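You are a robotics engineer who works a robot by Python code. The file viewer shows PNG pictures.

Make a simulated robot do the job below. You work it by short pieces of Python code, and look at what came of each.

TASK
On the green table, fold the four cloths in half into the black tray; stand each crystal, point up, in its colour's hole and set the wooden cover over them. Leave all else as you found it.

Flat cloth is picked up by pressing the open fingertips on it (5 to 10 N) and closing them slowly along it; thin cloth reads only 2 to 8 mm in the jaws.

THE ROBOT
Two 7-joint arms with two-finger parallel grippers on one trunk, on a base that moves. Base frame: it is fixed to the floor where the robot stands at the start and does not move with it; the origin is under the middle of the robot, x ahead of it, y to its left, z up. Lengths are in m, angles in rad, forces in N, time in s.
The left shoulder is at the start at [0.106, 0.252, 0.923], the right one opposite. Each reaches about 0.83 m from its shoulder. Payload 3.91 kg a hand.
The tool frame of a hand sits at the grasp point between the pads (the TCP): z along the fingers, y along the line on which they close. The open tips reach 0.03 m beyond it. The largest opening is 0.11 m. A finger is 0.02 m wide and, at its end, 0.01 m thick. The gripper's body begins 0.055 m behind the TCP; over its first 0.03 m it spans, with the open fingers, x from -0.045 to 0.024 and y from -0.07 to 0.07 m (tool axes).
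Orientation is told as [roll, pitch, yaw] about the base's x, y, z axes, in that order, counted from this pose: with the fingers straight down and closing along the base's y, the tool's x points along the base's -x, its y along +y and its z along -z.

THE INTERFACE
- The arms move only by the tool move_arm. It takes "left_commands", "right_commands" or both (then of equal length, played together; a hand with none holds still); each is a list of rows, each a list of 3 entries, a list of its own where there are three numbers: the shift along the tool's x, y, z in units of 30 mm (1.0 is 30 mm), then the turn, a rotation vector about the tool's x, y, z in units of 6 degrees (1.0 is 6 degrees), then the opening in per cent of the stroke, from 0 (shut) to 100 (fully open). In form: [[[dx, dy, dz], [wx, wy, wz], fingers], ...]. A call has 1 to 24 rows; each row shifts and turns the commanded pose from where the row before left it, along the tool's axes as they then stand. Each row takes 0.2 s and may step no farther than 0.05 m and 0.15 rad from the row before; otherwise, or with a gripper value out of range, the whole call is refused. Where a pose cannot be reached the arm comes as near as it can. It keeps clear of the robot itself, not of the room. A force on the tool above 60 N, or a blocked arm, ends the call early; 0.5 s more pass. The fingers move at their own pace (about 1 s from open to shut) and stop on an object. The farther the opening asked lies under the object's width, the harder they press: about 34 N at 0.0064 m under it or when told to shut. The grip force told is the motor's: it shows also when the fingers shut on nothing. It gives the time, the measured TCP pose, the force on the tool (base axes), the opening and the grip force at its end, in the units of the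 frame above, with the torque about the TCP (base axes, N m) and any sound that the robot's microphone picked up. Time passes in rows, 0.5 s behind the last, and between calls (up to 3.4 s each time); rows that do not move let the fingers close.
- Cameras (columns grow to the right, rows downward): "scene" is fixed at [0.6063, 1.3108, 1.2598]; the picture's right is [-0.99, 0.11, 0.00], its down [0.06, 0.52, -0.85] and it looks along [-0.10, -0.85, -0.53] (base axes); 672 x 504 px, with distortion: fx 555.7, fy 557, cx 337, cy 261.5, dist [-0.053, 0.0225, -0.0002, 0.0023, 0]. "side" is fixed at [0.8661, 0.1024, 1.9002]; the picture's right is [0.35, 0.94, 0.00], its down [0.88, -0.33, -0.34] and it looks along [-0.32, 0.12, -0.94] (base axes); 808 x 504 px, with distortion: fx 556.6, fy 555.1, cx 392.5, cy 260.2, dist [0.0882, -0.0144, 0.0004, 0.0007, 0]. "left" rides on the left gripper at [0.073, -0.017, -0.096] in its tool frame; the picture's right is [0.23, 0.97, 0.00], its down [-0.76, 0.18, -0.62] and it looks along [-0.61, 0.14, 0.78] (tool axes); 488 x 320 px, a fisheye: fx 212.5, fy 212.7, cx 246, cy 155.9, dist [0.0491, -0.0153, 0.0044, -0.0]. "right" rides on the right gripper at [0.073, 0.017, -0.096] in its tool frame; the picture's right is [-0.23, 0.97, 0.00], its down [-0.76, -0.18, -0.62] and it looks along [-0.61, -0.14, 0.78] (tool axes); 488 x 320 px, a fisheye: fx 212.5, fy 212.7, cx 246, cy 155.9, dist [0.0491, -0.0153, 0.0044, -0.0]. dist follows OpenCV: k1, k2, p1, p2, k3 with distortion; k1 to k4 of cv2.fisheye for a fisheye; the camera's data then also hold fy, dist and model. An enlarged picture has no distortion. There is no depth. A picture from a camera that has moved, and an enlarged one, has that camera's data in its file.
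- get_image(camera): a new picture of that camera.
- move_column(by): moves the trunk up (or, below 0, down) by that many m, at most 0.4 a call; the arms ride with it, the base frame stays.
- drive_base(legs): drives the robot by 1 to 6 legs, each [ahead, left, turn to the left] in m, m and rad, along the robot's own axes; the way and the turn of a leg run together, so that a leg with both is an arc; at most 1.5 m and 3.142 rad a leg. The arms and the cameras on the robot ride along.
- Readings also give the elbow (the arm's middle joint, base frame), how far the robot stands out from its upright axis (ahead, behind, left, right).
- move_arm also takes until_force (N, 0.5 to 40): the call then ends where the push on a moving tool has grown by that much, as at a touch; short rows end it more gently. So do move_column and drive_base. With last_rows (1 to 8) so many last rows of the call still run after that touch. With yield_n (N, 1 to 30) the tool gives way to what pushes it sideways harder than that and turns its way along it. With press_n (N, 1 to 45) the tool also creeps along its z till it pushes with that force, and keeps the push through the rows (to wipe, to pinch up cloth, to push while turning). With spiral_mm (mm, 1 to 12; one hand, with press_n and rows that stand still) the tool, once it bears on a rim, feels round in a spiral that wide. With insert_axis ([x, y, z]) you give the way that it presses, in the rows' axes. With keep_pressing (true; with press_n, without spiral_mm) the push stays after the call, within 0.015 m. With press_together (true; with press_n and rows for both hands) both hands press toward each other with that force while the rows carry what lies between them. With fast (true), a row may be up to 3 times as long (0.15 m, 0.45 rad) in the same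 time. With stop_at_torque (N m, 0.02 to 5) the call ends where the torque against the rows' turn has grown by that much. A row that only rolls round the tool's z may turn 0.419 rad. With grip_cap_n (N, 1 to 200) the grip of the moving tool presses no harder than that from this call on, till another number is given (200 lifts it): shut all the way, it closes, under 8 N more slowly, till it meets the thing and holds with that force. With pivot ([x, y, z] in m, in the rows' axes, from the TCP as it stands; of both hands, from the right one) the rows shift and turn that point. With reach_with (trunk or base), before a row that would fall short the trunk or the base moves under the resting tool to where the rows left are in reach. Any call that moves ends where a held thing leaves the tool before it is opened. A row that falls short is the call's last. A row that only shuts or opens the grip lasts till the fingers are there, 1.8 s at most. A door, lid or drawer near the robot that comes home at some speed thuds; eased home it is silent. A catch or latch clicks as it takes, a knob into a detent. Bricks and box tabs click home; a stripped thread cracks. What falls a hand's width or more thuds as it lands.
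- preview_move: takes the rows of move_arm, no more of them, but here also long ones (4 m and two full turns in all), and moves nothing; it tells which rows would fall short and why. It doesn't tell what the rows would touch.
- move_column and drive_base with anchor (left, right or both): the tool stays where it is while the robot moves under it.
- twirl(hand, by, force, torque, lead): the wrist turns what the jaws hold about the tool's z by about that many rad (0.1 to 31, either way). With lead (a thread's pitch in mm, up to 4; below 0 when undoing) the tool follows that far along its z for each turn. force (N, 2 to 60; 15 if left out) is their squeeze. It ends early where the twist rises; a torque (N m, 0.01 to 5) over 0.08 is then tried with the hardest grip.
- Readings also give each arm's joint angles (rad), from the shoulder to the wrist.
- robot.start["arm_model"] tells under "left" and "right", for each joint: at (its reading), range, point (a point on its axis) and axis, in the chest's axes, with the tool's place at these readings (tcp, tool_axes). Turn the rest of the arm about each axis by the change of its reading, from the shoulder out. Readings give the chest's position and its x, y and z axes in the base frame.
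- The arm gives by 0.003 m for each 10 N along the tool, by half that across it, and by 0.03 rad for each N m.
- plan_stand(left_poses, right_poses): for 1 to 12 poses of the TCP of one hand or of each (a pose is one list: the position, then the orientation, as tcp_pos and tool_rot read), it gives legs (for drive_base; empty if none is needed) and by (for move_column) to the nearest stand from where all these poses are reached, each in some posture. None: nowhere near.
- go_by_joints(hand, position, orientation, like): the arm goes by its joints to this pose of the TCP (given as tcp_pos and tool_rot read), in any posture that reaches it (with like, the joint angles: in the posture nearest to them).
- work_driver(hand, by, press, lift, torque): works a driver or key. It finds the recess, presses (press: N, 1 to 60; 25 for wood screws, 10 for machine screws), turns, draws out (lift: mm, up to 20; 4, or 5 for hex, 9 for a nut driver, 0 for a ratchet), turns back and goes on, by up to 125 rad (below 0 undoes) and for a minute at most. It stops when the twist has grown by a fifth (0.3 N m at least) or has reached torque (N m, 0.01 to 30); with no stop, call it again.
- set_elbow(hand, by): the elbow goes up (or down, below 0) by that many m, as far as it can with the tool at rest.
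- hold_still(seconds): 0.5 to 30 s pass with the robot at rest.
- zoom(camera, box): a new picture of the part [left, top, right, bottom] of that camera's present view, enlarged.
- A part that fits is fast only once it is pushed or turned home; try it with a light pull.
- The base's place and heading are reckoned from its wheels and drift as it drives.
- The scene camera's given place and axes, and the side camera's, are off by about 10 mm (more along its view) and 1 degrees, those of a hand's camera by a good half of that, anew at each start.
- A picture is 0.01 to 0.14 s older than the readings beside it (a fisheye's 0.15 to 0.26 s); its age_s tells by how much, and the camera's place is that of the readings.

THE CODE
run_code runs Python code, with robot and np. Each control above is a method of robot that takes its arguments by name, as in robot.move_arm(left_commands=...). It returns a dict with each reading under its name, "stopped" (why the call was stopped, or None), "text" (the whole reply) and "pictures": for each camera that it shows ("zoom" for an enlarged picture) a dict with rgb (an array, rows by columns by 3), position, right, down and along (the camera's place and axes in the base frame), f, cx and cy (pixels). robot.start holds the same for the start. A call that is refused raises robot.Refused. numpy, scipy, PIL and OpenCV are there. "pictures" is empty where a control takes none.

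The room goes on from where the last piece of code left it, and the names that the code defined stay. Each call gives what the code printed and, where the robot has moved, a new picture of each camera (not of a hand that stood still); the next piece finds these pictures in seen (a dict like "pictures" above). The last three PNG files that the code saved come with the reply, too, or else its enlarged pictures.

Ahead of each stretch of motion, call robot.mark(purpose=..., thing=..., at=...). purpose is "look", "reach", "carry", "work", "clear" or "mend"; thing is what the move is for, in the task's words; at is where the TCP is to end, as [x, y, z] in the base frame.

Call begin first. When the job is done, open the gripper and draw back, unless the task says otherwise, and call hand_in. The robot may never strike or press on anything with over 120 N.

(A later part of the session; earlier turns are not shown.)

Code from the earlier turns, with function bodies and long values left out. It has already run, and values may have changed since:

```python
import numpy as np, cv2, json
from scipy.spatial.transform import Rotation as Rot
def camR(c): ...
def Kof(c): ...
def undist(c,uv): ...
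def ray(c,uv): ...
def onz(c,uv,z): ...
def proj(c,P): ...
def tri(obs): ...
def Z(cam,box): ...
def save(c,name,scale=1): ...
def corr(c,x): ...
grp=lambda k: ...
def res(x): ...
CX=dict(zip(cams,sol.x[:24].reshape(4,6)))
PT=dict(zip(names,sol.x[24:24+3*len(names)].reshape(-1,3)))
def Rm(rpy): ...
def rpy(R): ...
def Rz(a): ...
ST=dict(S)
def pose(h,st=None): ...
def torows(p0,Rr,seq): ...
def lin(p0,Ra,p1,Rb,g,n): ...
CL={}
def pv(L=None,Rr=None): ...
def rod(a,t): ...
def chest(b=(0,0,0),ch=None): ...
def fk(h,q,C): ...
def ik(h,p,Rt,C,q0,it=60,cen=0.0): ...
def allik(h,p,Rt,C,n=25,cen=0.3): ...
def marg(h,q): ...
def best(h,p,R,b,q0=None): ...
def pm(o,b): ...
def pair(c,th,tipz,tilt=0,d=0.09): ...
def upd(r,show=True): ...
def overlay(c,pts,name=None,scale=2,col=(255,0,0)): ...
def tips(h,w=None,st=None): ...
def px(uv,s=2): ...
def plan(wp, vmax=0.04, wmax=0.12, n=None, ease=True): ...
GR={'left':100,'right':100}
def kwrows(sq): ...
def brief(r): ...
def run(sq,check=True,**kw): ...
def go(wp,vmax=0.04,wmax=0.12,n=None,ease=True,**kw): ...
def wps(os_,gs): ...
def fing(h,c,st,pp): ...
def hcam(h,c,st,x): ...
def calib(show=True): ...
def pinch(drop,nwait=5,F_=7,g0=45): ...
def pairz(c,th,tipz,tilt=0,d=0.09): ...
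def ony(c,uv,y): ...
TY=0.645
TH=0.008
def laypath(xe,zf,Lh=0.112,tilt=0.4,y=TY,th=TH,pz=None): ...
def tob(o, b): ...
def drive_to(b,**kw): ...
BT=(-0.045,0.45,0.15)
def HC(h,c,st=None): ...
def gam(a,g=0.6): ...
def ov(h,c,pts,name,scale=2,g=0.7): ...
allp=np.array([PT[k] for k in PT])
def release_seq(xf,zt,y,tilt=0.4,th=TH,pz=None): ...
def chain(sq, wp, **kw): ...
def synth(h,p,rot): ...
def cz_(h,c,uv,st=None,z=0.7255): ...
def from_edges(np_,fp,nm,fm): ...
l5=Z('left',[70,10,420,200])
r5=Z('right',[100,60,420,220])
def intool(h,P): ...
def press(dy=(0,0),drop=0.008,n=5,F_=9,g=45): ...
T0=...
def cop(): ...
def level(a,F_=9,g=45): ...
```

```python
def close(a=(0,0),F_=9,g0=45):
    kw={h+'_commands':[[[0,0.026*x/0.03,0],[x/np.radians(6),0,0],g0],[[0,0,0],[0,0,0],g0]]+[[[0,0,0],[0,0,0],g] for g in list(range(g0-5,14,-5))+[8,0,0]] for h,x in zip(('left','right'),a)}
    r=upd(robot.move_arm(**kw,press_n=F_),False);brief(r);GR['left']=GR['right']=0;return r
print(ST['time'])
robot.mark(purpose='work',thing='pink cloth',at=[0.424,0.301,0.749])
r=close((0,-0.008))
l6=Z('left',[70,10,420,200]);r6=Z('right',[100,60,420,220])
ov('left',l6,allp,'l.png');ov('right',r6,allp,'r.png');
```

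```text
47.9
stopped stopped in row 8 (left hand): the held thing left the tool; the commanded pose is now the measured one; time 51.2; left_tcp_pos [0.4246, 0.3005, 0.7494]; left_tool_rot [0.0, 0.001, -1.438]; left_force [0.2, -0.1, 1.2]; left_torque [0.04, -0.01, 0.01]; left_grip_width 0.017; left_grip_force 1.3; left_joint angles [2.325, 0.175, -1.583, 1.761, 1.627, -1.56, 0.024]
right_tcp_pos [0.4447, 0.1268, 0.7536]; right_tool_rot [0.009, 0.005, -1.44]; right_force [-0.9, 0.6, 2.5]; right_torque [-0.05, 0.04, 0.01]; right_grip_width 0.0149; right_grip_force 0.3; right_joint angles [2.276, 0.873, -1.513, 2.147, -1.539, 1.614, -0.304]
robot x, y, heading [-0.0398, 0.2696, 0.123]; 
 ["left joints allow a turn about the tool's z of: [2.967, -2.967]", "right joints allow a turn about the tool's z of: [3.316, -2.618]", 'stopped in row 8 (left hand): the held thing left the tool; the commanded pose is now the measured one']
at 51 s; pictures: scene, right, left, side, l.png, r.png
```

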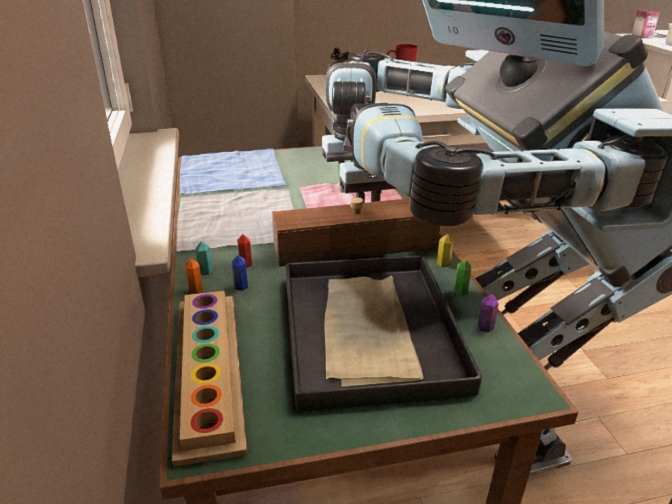

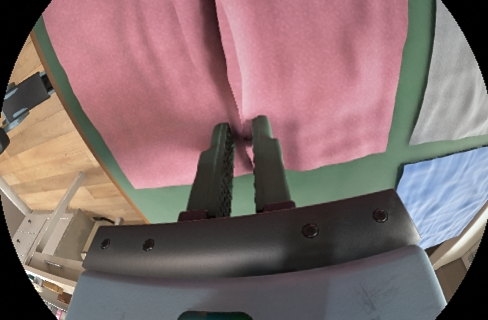

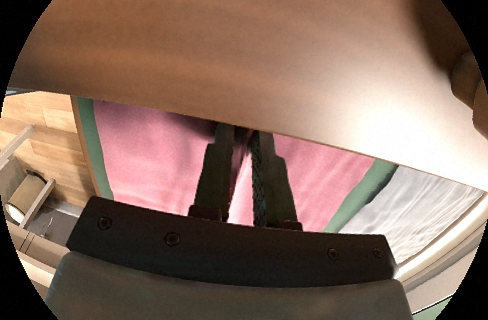

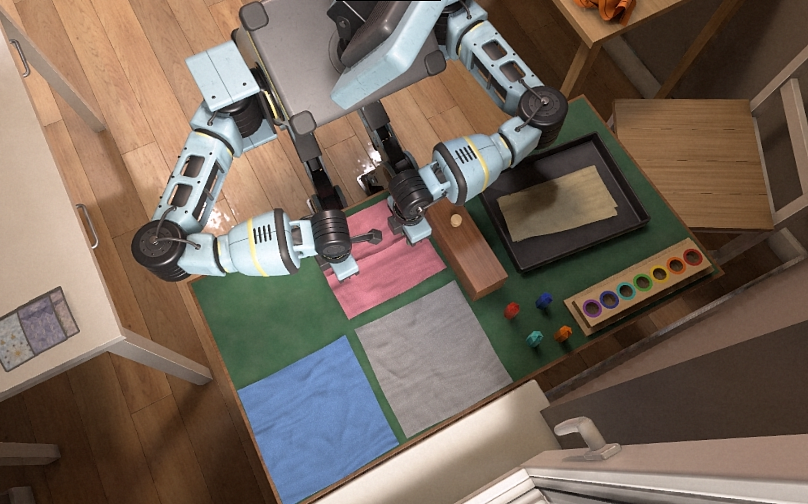

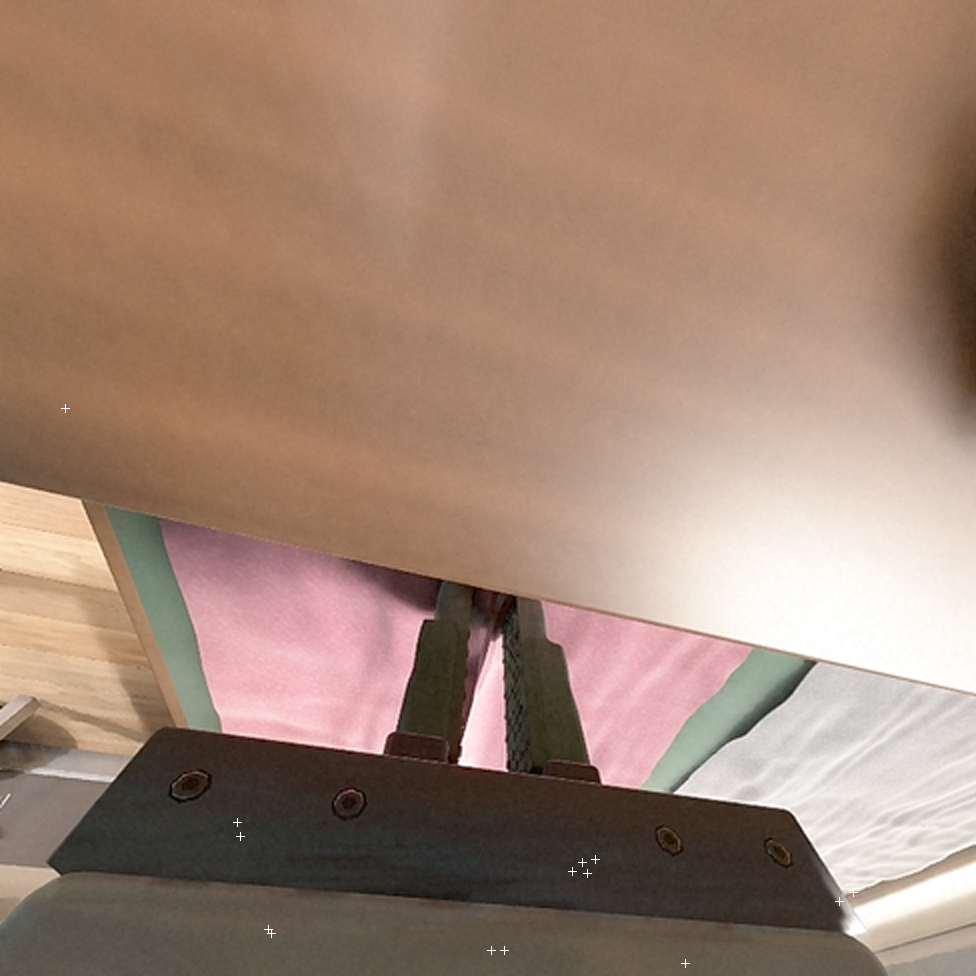

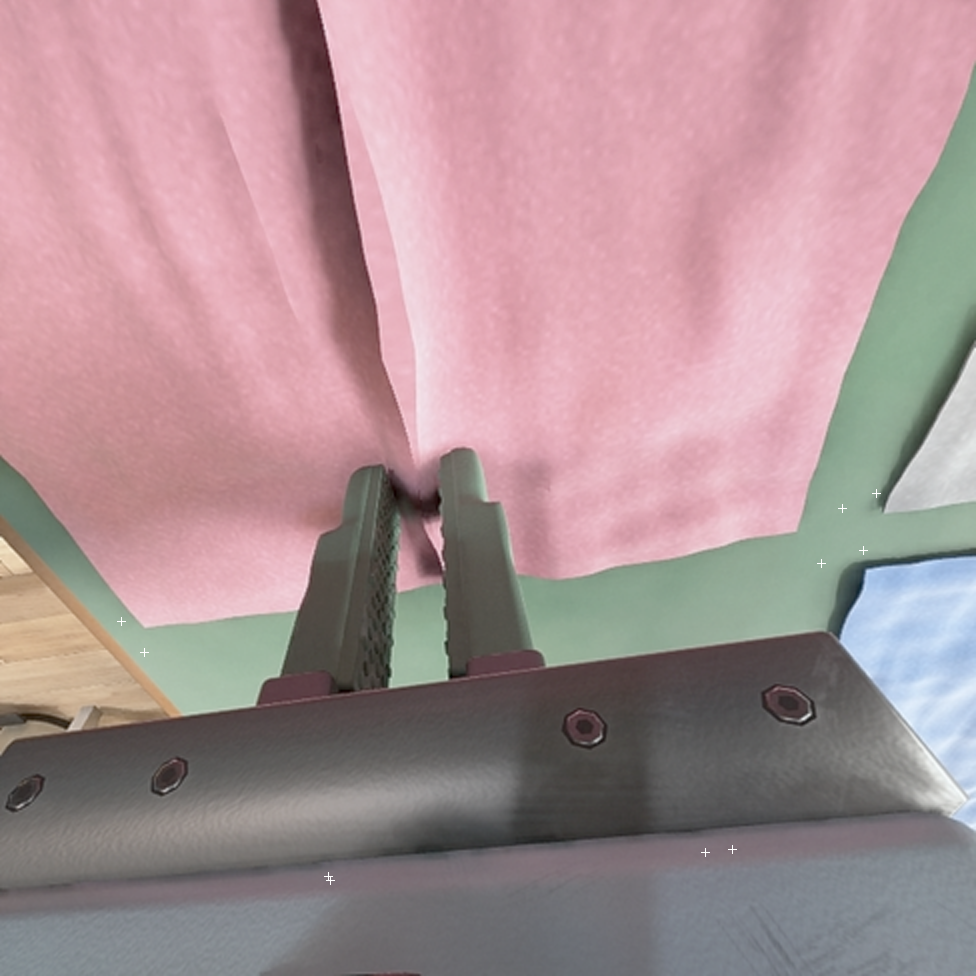

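```python
rows=[[[0,0,0],[0,0,0],14]]*3+[[[0,0,0],[0,0,0],g] for g in (7,0,0)]
r=upd(robot.move_arm(left_commands=rows,right_commands=rows,press_n=7),False);brief(r);GR['left']=GR['right']=0
l6=Z('left',[70,10,420,200]);r6=Z('right',[100,60,420,220])
for h,c_ in(('left',l6),('right',r6)): save(gam(c_['rgb'],0.7),h+'.png',2)
```

```text
time 53.0; left_tcp_pos [0.4234, 0.3002, 0.7493]; left_tool_rot [-0.002, 0.001, -1.438]; left_force [-1.5, 0.5, 7.2]; left_torque [0.03, 0.07, 0.0]; left_grip_width 0.0019; left_grip_force 33.7; left_joint angles [2.321, 0.173, -1.583, 1.761, 1.625, -1.56, 0.028]
right_tcp_pos [0.4442, 0.1268, 0.7535]; right_tool_rot [0.01, 0.005, -1.44]; right_force [-2.1, -0.1, 7.2]; right_torque [-0.04, 0.09, 0.0]; right_grip_width 0.0022; right_grip_force 32.1; right_joint angles [2.274, 0.873, -1.513, 2.149, -1.541, 1.613, -0.304]
robot x, y, heading [-0.0398, 0.2696, 0.123]; 
 ["left joints allow a turn about the tool's z of: [2.967, -2.967]", "right joints allow a turn about the tool's z of: [3.316, -2.618]"]
at 53 s; pictures: scene, right, left, side, left.png, right.png
```

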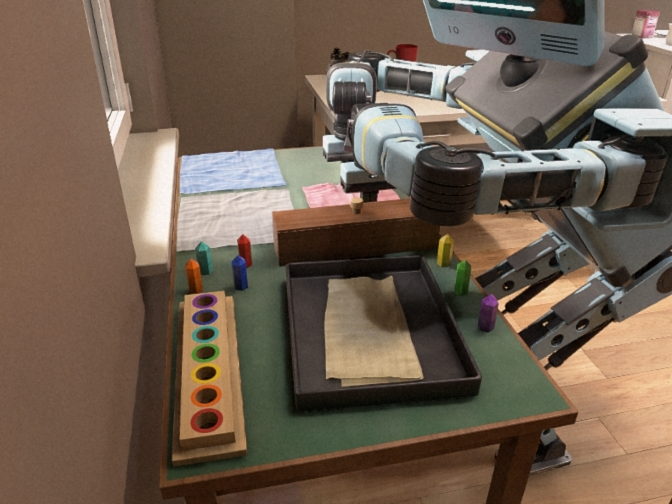

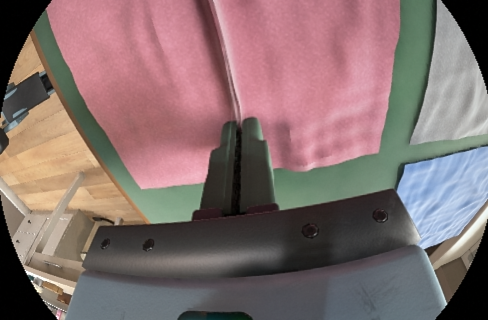

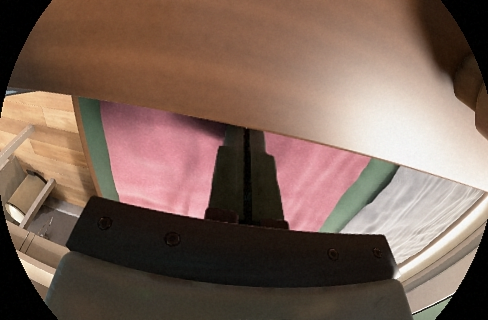

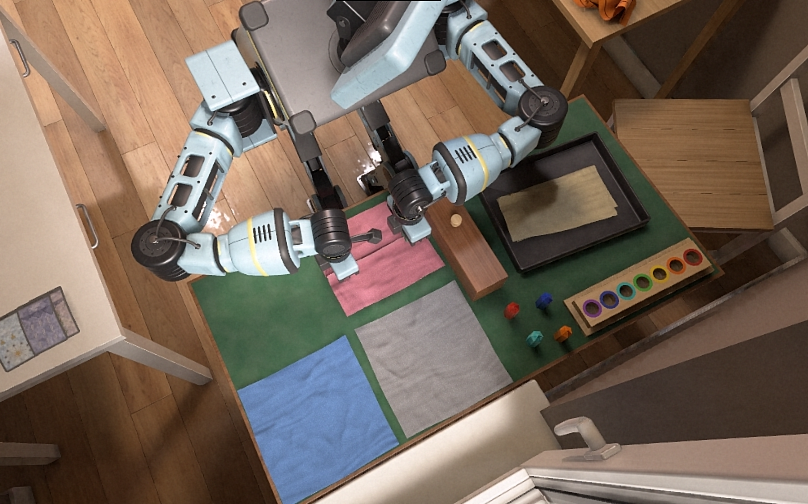

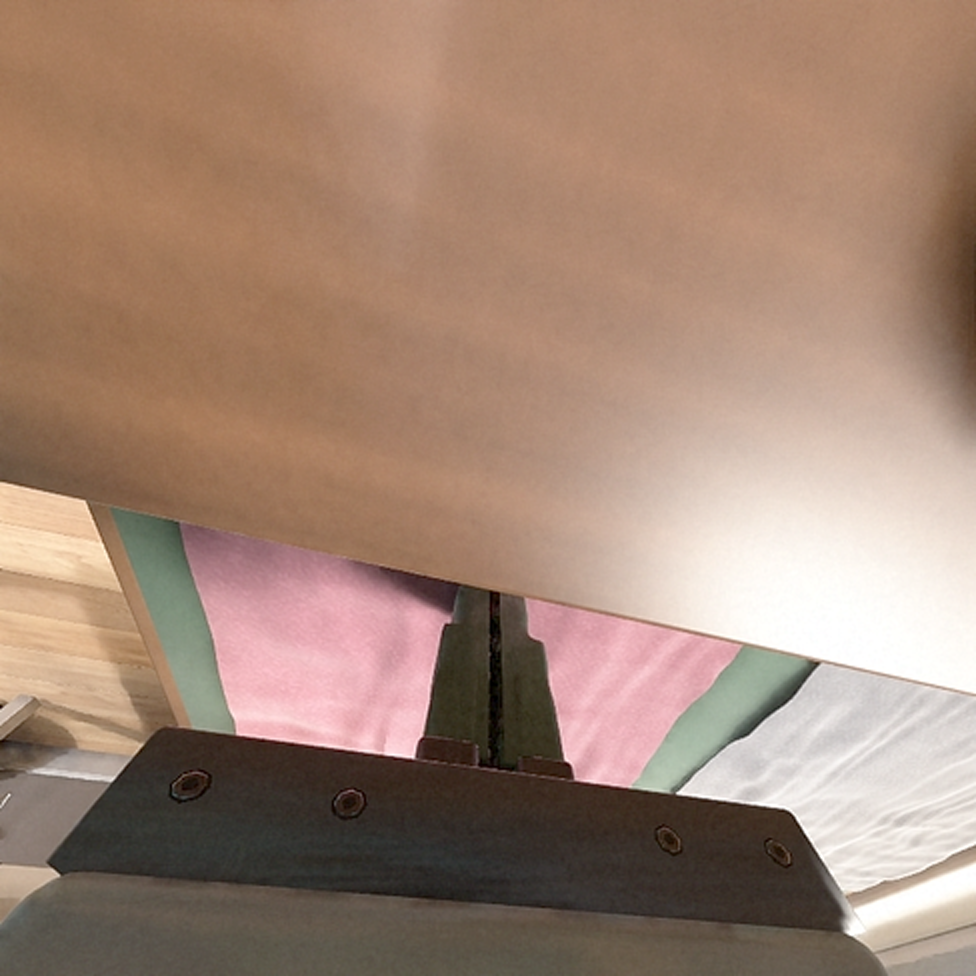

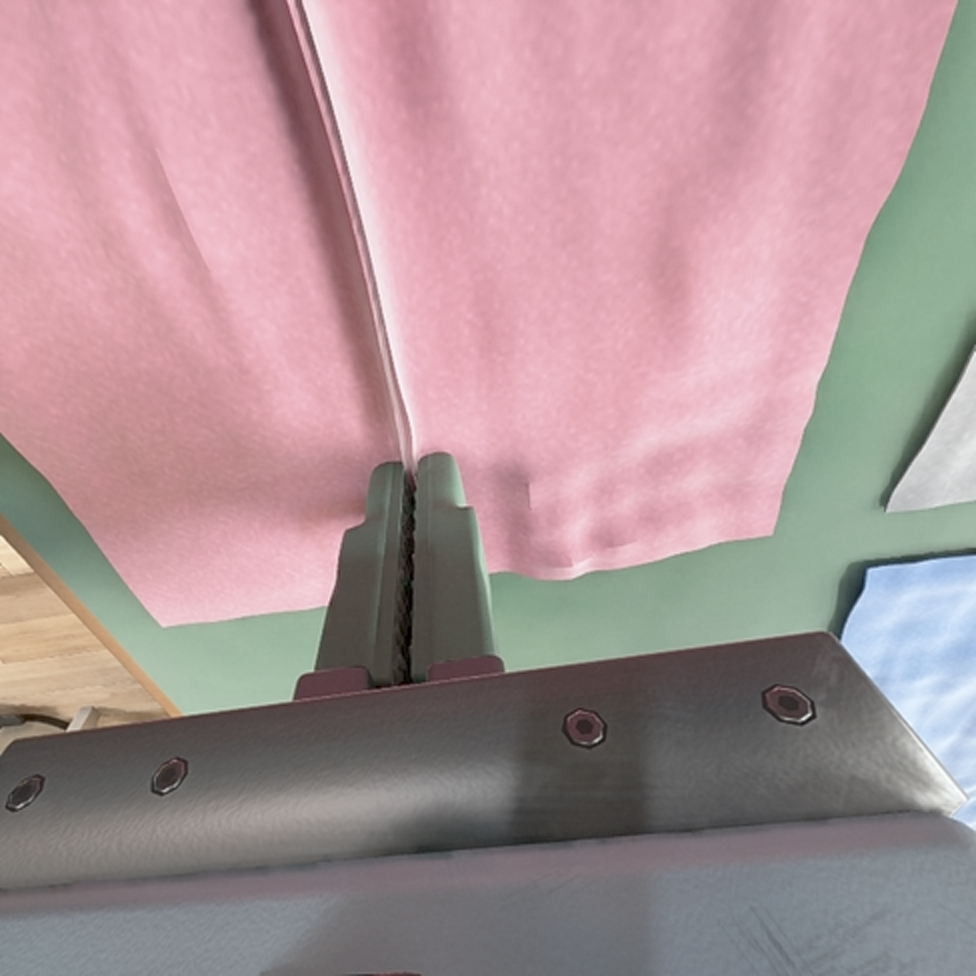

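```python
import time
def held():
    a,b=pose('left')[0],pose('right')[0];u=(a-b)[:2];return (a+b)[:2]/2,np.arctan2(-u[0],u[1]),np.linalg.norm(u)/2
c,th,dd=held();print(c,th,dd)
pz=lambda c,th,z,t=0: pairz(c,th,z,t,dd)
ow=pz([0.56,TY],TH,0.955,0.2);o=tob(ow,BT)
robot.mark(purpose='carry',thing='pink cloth',at=ow['left'][0].tolist())
r=go(wps([pz(c,th,0.76),pz(c+[0.005,0],th,0.85,0.05),pz(c+[0.075,0.02],th*0.6,0.945,0.17),o],[0]*4),vmax=0.025)
r=drive_to(BT)
zz3=Z('scene',[270,150,380,330]);save(gam(zz3['rgb']),'c.png')
l3=Z('left',[230,0,400,185]);ov('left',l3,allp,'l.png');
```

```text
[0.4338 0.2135] 0.11938344459753013 0.08732153228156272
time 57.7; left_tcp_pos [0.5677, 0.5357, 0.9795]; left_tool_rot [0.196, 0.002, -1.592]; left_force [0.0, -0.6, 1.1]; left_torque [-0.01, 0.05, 0.02]; left_grip_width 0.0019; left_grip_force 34.3; left_joint angles [2.608, 0.492, -1.367, 1.271, 1.635, -1.852, -0.908]
right_tcp_pos [0.5637, 0.3607, 0.9842]; right_tool_rot [0.199, 0.0, -1.587]; right_force [0.1, 0.8, 0.2]; right_torque [-0.03, 0.04, 0.01]; right_grip_width 0.0022; right_grip_force 32.8; right_joint angles [2.672, -0.016, -1.408, 0.977, -1.497, 1.84, -0.417]
robot x, y, heading [-0.0398, 0.2695, 0.123]; 
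 ["left joints allow a turn about the tool's z of: [2.094, -3.84]", "right joints allow a turn about the tool's z of: [3.491, -2.443]"]
time 60.3; left_tcp_pos [0.5549, 0.7308, 0.9796]; left_tool_rot [0.196, 0.002, -1.565]; left_force [0.3, -0.4, 0.4]; left_torque [-0.05, 0.06, 0.02]; left_grip_width 0.0019; left_grip_force 34.0; left_joint angles [2.609, 0.492, -1.367, 1.274, 1.637, -1.852, -0.906]
right_tcp_pos [0.5561, 0.556, 0.9844]; right_tool_rot [0.199, 0.002, -1.56]; right_force [-0.1, 1.0, 0.5]; right_torque [-0.02, 0.03, 0.01]; right_grip_width 0.0022; right_grip_force 32.7; right_joint angles [2.672, -0.016, -1.408, 0.977, -1.497, 1.84, -0.417]
robot x, y, heading [-0.0432, 0.454, 0.145]; 
 []
at 61 s; pictures: scene, right, left, side, c.png, l.png
```

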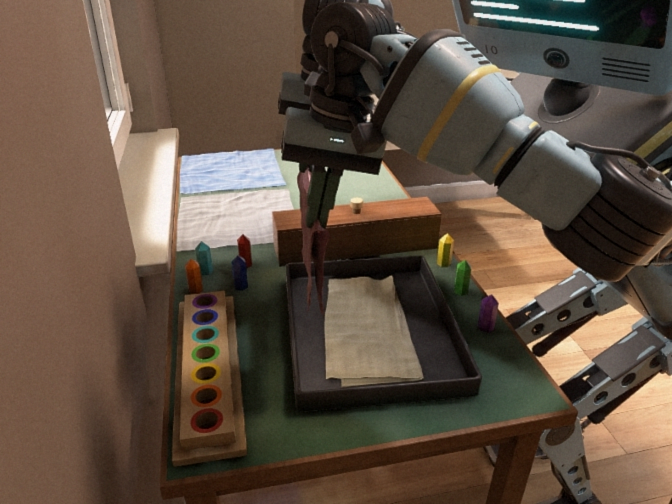

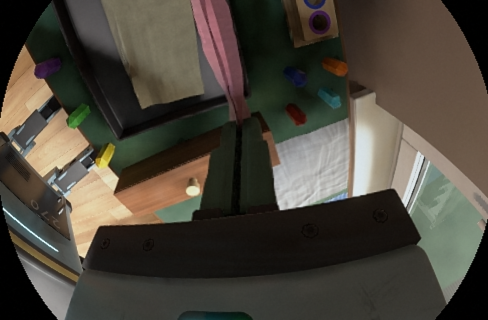

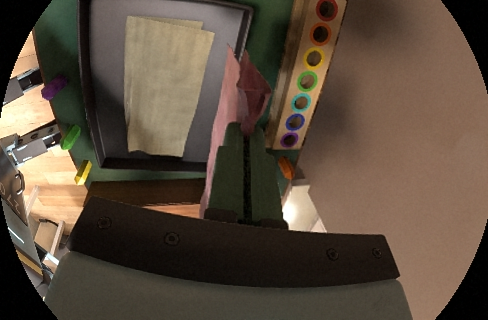

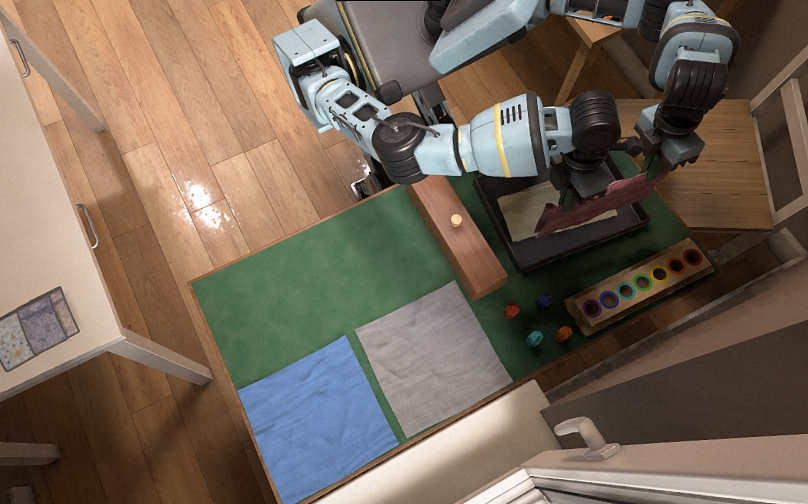

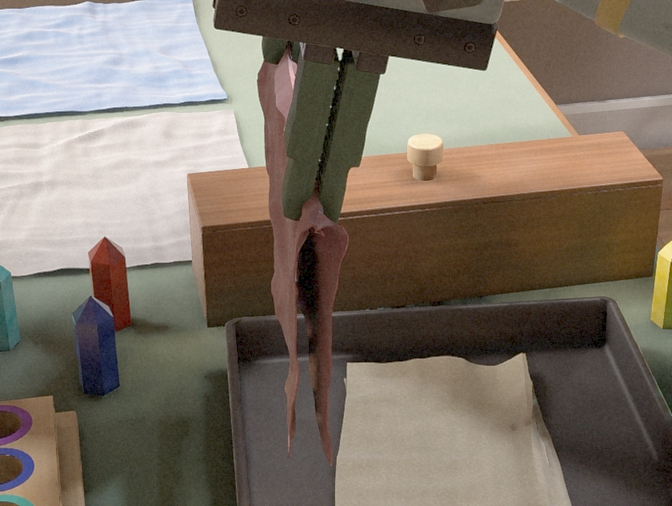

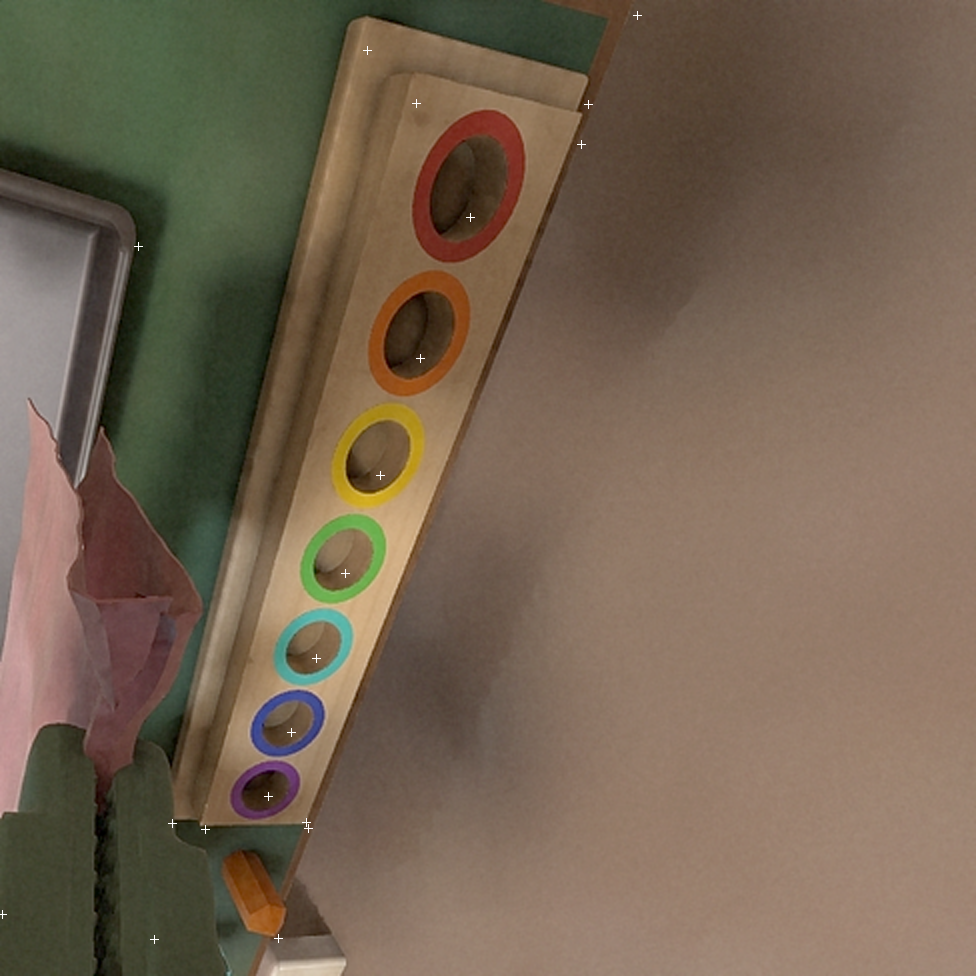

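```python
cz=corr(zz3,CX['scene'])
for uv in((290,457),(331,464)): print(ony(cz,uv,0.762))
os_=laypath(0.553,0.727,Lh=0.112,y=TY+0.005,pz=pz)
robot.mark(purpose='carry',thing='pink cloth',at=os_[-1]['left'][0].tolist())
r=go(wps(os_,[0]*6),vmax=0.016)
save(gam(Z('scene',[270,230,490,410])['rgb']),'a.png');save(gam(Z('side',[470,130,660,280])['rgb']),'b.png')
```

```text
[0.5768 0.762  0.8505]
[0.5587 0.762  0.8453]
time 65.0; left_tcp_pos [0.429, 0.7376, 0.7625]; left_tool_rot [0.394, -0.003, -1.567]; left_force [0.1, -1.4, 1.0]; left_torque [0.01, 0.1, 0.02]; left_grip_width 0.0019; left_grip_force 34.5; left_joint angles [2.225, 0.967, -1.477, 2.243, 1.234, -1.461, -0.431]
right_tcp_pos [0.4298, 0.5633, 0.7669]; right_tool_rot [0.393, 0.0, -1.559]; right_force [0.2, 1.7, 0.2]; right_torque [-0.01, 0.05, 0.01]; right_grip_width 0.0022; right_grip_force 32.1; right_joint angles [2.395, 0.101, -1.635, 1.857, -1.834, 1.611, 0.323]
robot x, y, heading [-0.0432, 0.4544, 0.145]; 
 ["left joints allow a turn about the tool's z of: [2.618, -3.491]", "right joints allow a turn about the tool's z of: [2.793, -3.316]"]
at 65 s; pictures: scene, right, left, side, a.png, b.png
```

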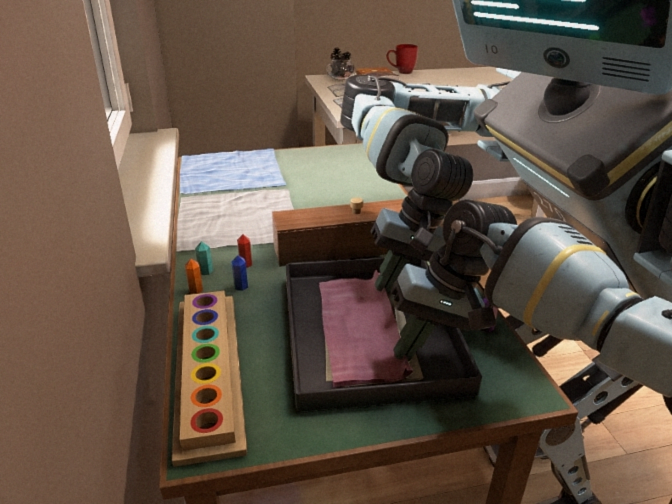

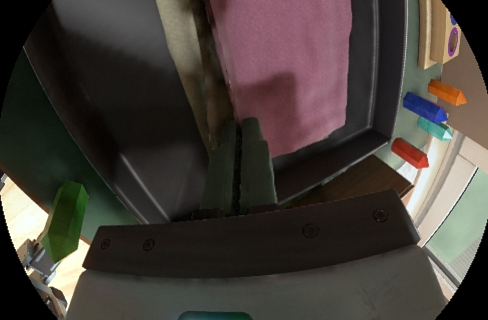

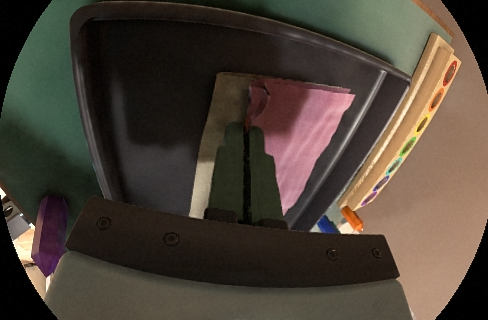

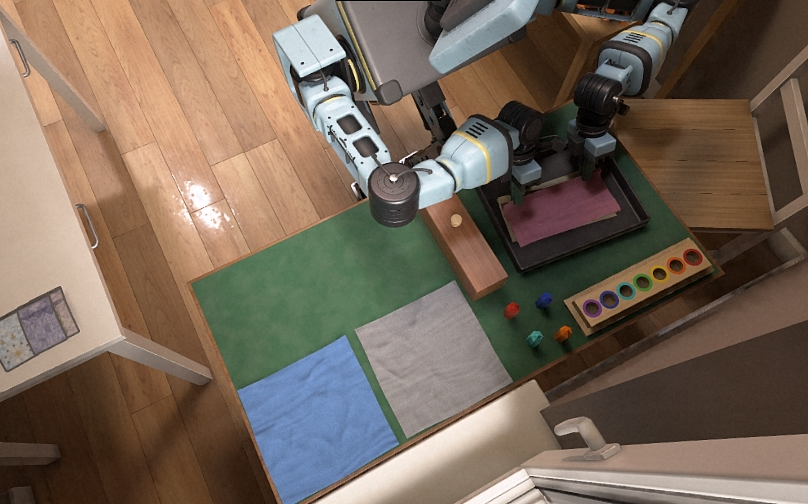

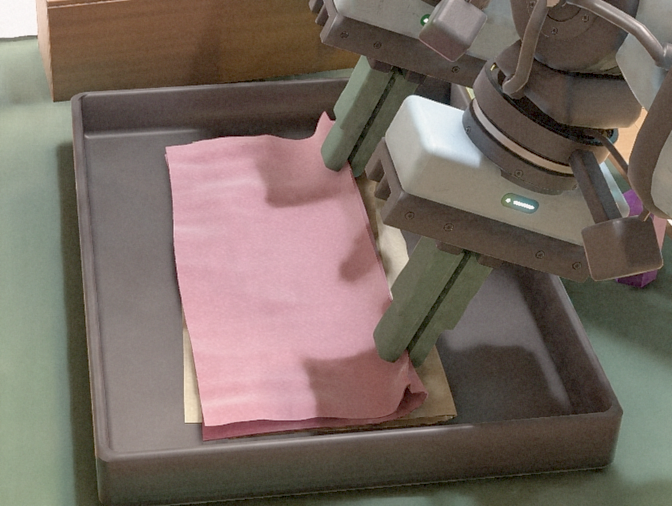

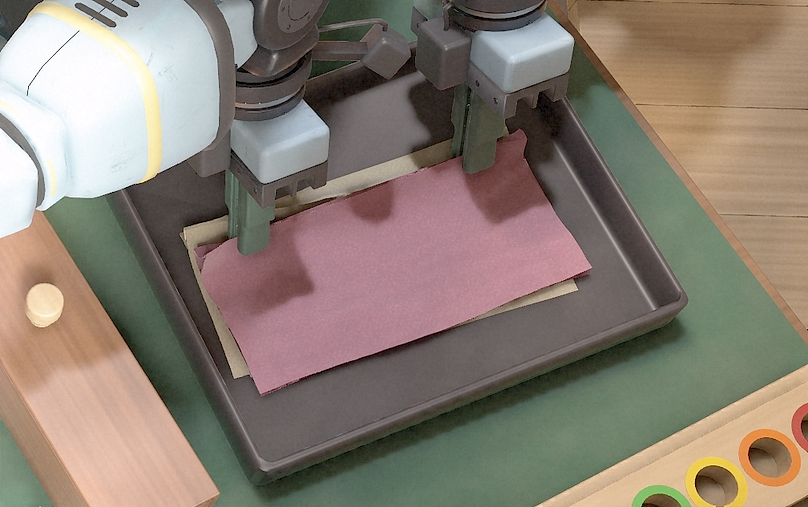

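```python
BG=(0.08,0.24,0.12)
print([round(pm(o,BG),2) for o in (pairz(*CL['grey'],0.722),pairz(*CL['grey'],0.87))])
sq=release_seq(0.441,0.737,TY+0.005,pz=pz)
ow=pairz(*CL['grey'],0.87,0,0.088);o=tob(ow,BG)
sq=chain(sq,wps([pz([0.44,TY],0.02,0.825,0.2),o],[40,45]),vmax=0.04)
robot.mark(purpose='clear',thing='pink cloth',at=o['left'][0].tolist())
r=run(sq)
robot.mark(purpose='reach',thing='grey cloth',at=ow['left'][0].tolist())
r=drive_to(BG)
l4=Z('left',[90,0,400,200]);r4=Z('right',[90,0,400,200])
a=gam(Z('scene',[270,230,490,410])['rgb']);b=gam(Z('side',[470,130,660,280])['rgb']);save(np.hstack([a,b[:506]]),'a.png')
ov('left',l4,allp,'l.png');ov('right',r4,allp,'r.png');
```

```text
[0.41, 0.22]
time 68.2; left_tcp_pos [0.5621, 0.5587, 0.8984]; left_tool_rot [0.005, 0.007, -1.447]; left_force [0.5, 0.3, 1.0]; left_torque [-0.04, 0.07, 0.01]; left_grip_width 0.0502; left_grip_force 0.0; left_joint angles [2.515, 0.082, -1.443, 1.049, 1.709, -1.822, -0.595]
right_tcp_pos [0.5821, 0.3824, 0.9029]; right_tool_rot [0.009, 0.002, -1.457]; right_force [0.2, 0.2, 0.1]; right_torque [-0.03, 0.03, 0.01]; right_grip_width 0.0499; right_grip_force 0.1; right_joint angles [2.531, 0.473, -1.464, 1.354, -1.391, 1.831, -0.62]
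robot x, y, heading [-0.0432, 0.4544, 0.145]; 
 ["left joints allow a turn about the tool's z of: [2.269, -3.665]", "right joints allow a turn about the tool's z of: [3.665, -2.269]"]
time 70.9; left_tcp_pos [0.6907, 0.3308, 0.8985]; left_tool_rot [0.007, 0.005, -1.475]; left_force [-0.7, 0.0, 1.2]; left_torque [0.0, -0.11, 0.01]; left_grip_width 0.0502; left_grip_force 0.1; left_joint angles [2.515, 0.084, -1.443, 1.054, 1.709, -1.82, -0.595]
right_tcp_pos [0.7057, 0.1543, 0.9032]; right_tool_rot [0.011, 0.002, -1.485]; right_force [0.2, 0.2, 0.2]; right_torque [-0.03, 0.03, 0.01]; right_grip_width 0.0499; right_grip_force 0.1; right_joint angles [2.531, 0.471, -1.464, 1.354, -1.391, 1.831, -0.618]
robot x, y, heading [0.0813, 0.2385, 0.122]; 
 []
at 71 s; pictures: scene, right, left, side, a.png, l.png, r.png
```

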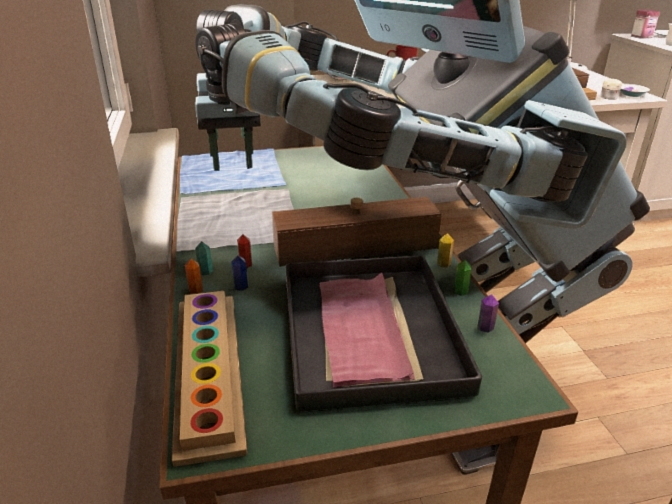

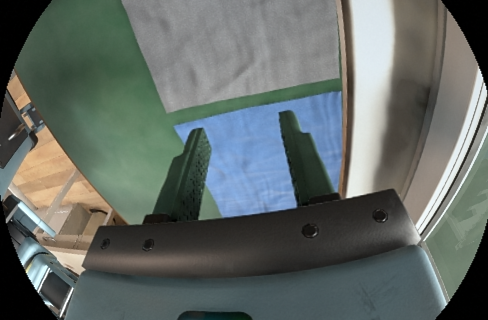

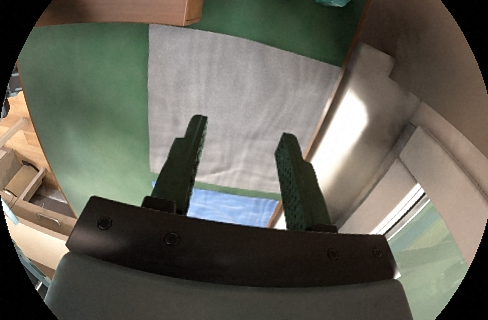

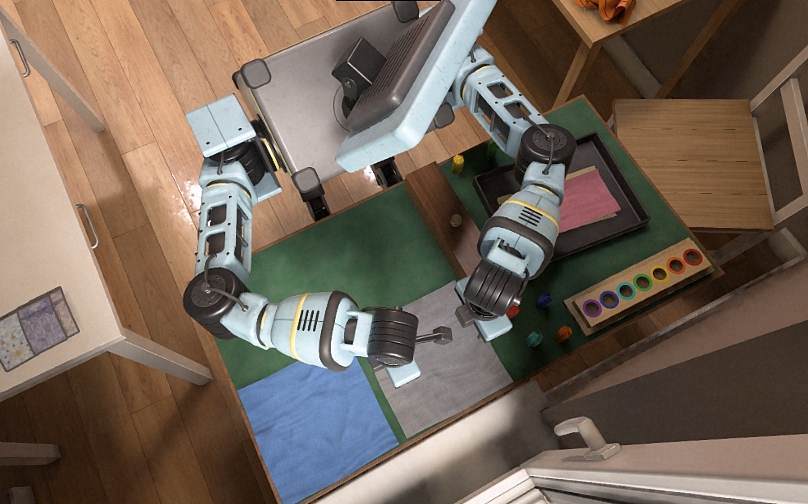

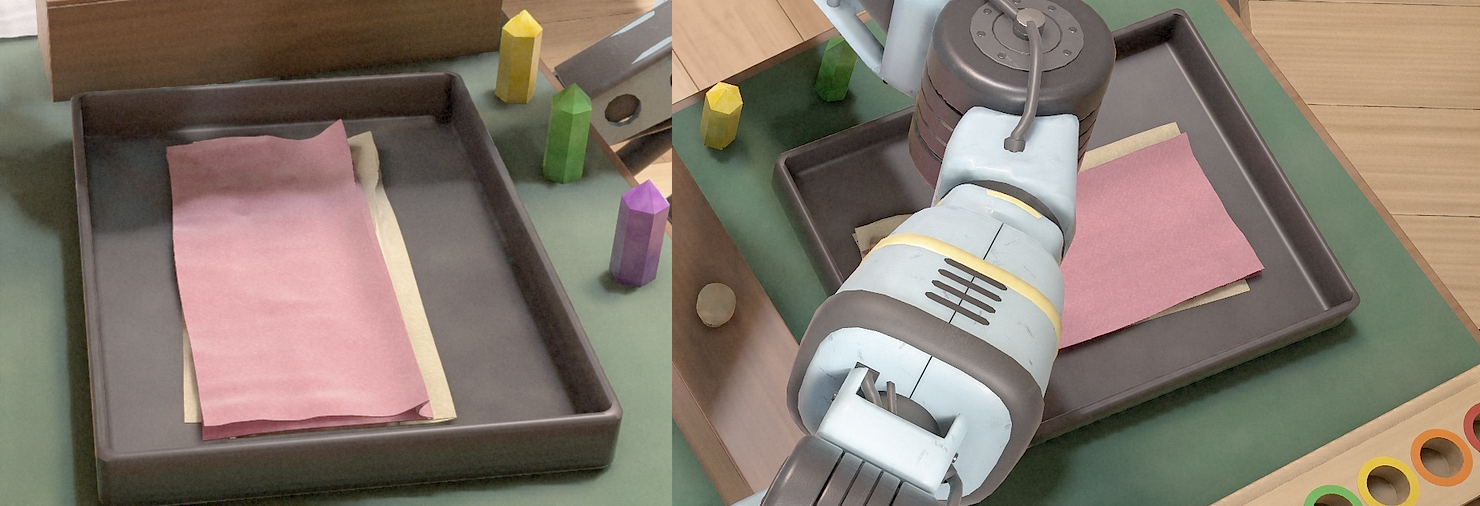

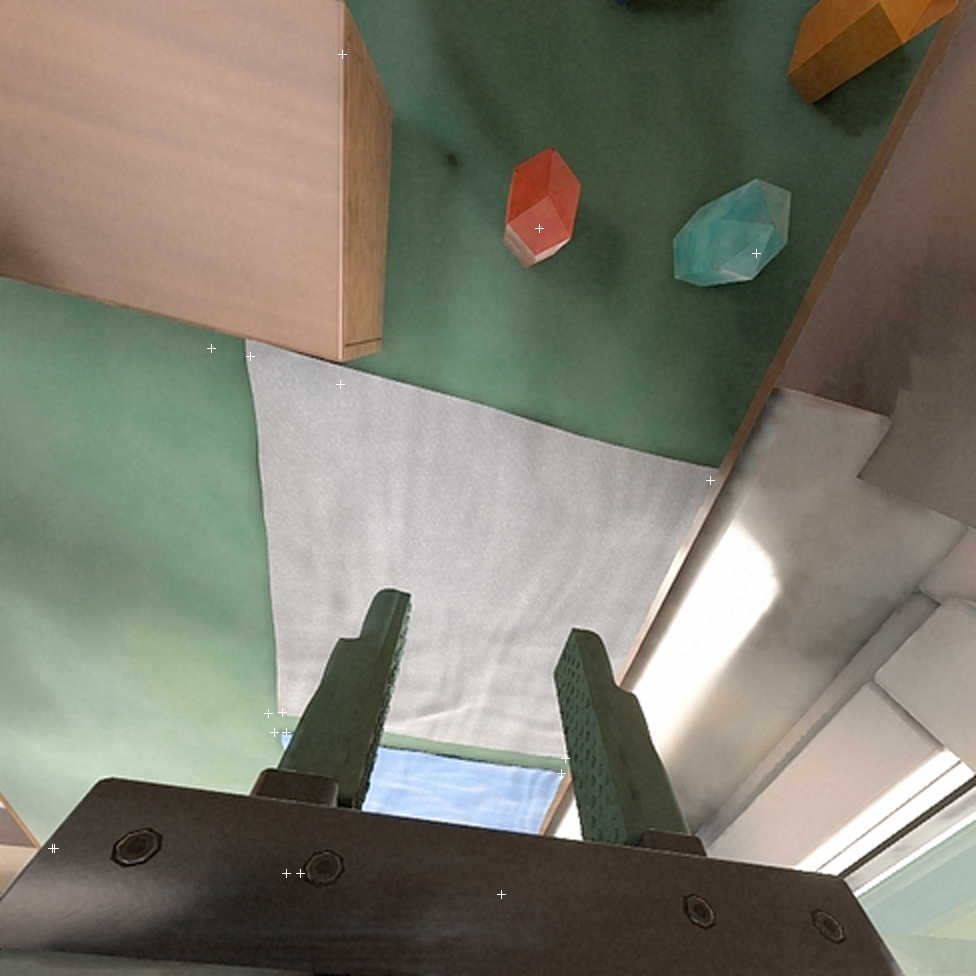

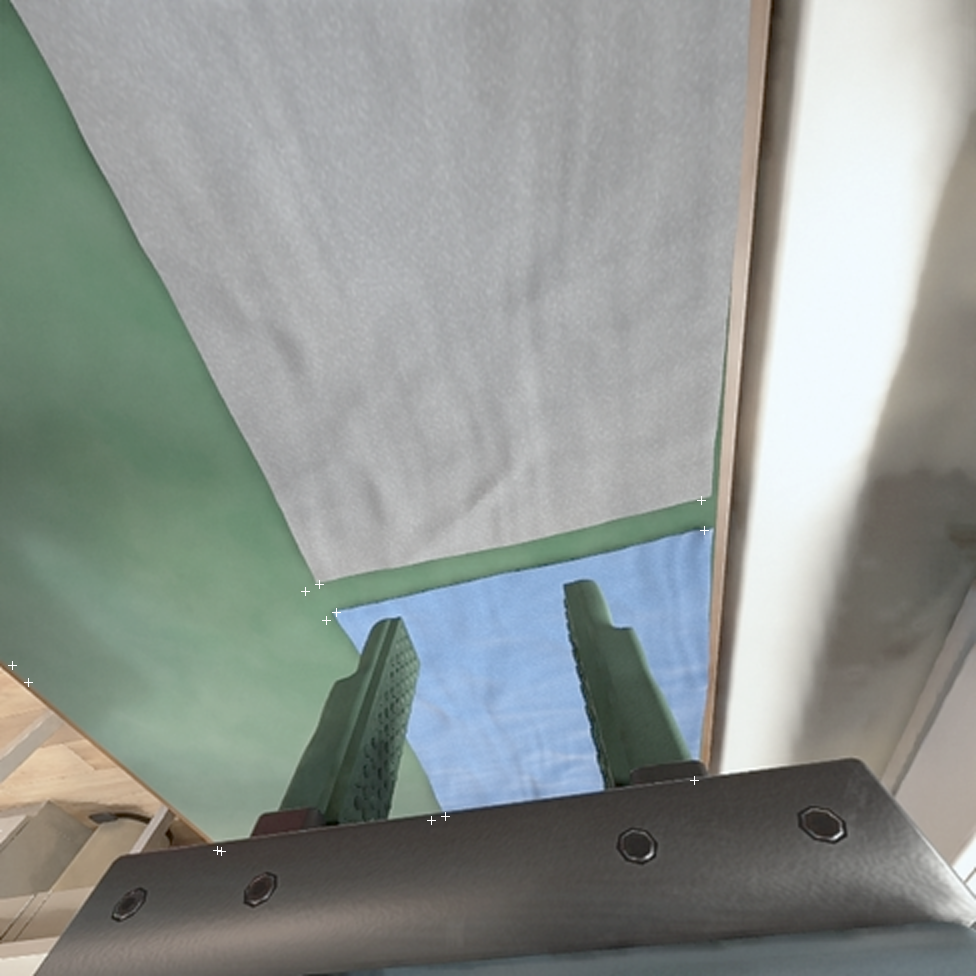

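```python
A={k:cz_('left',l4,px(uv)) for k,uv in {'n+':(244,337),'f+':(719,468)}.items()}
B={k:cz_('right',r4,px(uv)) for k,uv in {'n-':(319,583),'f-':(711,495)}.items()}
for D in(A,B):
    for k in D: print(k,D[k],D[k]-PT['grey_'+k])
c,th=from_edges(A['n+'],A['f+'],B['n-'],B['f-']);print(c,th,CL['grey'])
def biased(o,b={'left':0.008,'right':-0.005}): return {h:(o[h][0],o[h][1]@Rot.from_rotvec([b[h],0,0]).as_matrix()) for h in o}
o=biased(pairz(c,th,0.732,0,0.088))
robot.mark(purpose='reach',thing='grey cloth',at=o['left'][0].tolist())
r=go(wps([pairz(c,th,0.80,0,0.088),o],[45,45]),vmax=0.03)
l5=Z('left',[70,10,420,200]);r5=Z('right',[100,60,420,220])
ov('left',l5,allp,'l.png');ov('right',r5,allp,'r.png');
```

```text
n+ [0.5583 0.3597 0.7235] [-0.0034  0.0064 -0.002 ]
f+ [0.8102 0.3829 0.7235] [ 0.0024  0.0068 -0.0025]
n- [0.5865 0.1101 0.7275] [0.002  0.0024 0.0042]
f- [0.8359 0.1325 0.7275] [0.0043 0.0033 0.0029]
[0.6977 0.2463] 0.10721109929895102 (array([0.6964, 0.2416]), np.float64(0.09436344661088332))
time 72.6; left_tcp_pos [0.6888, 0.3333, 0.7593]; left_tool_rot [-0.003, 0.0, -1.463]; left_force [0.2, -0.1, 0.6]; left_torque [0.02, 0.02, 0.0]; left_grip_width 0.0502; left_grip_force 0.1; left_joint angles [2.293, 0.157, -1.531, 1.223, 1.583, -1.623, -0.515]
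right_tcp_pos [0.7077, 0.1585, 0.7641]; right_tool_rot [0.002, -0.005, -1.467]; right_force [0.1, 0.3, 0.2]; right_torque [-0.05, 0.02, 0.01]; right_grip_width 0.0499; right_grip_force 0.1; right_joint angles [2.311, 0.511, -1.545, 1.473, -1.541, 1.625, -0.592]
robot x, y, heading [0.0815, 0.2382, 0.122]; 
 ["left joints allow a turn about the tool's z of: [2.443, -3.491]", "right joints allow a turn about the tool's z of: [3.491, -2.269]"]
at 73 s; pictures: scene, right, left, side, l.png, r.png
```

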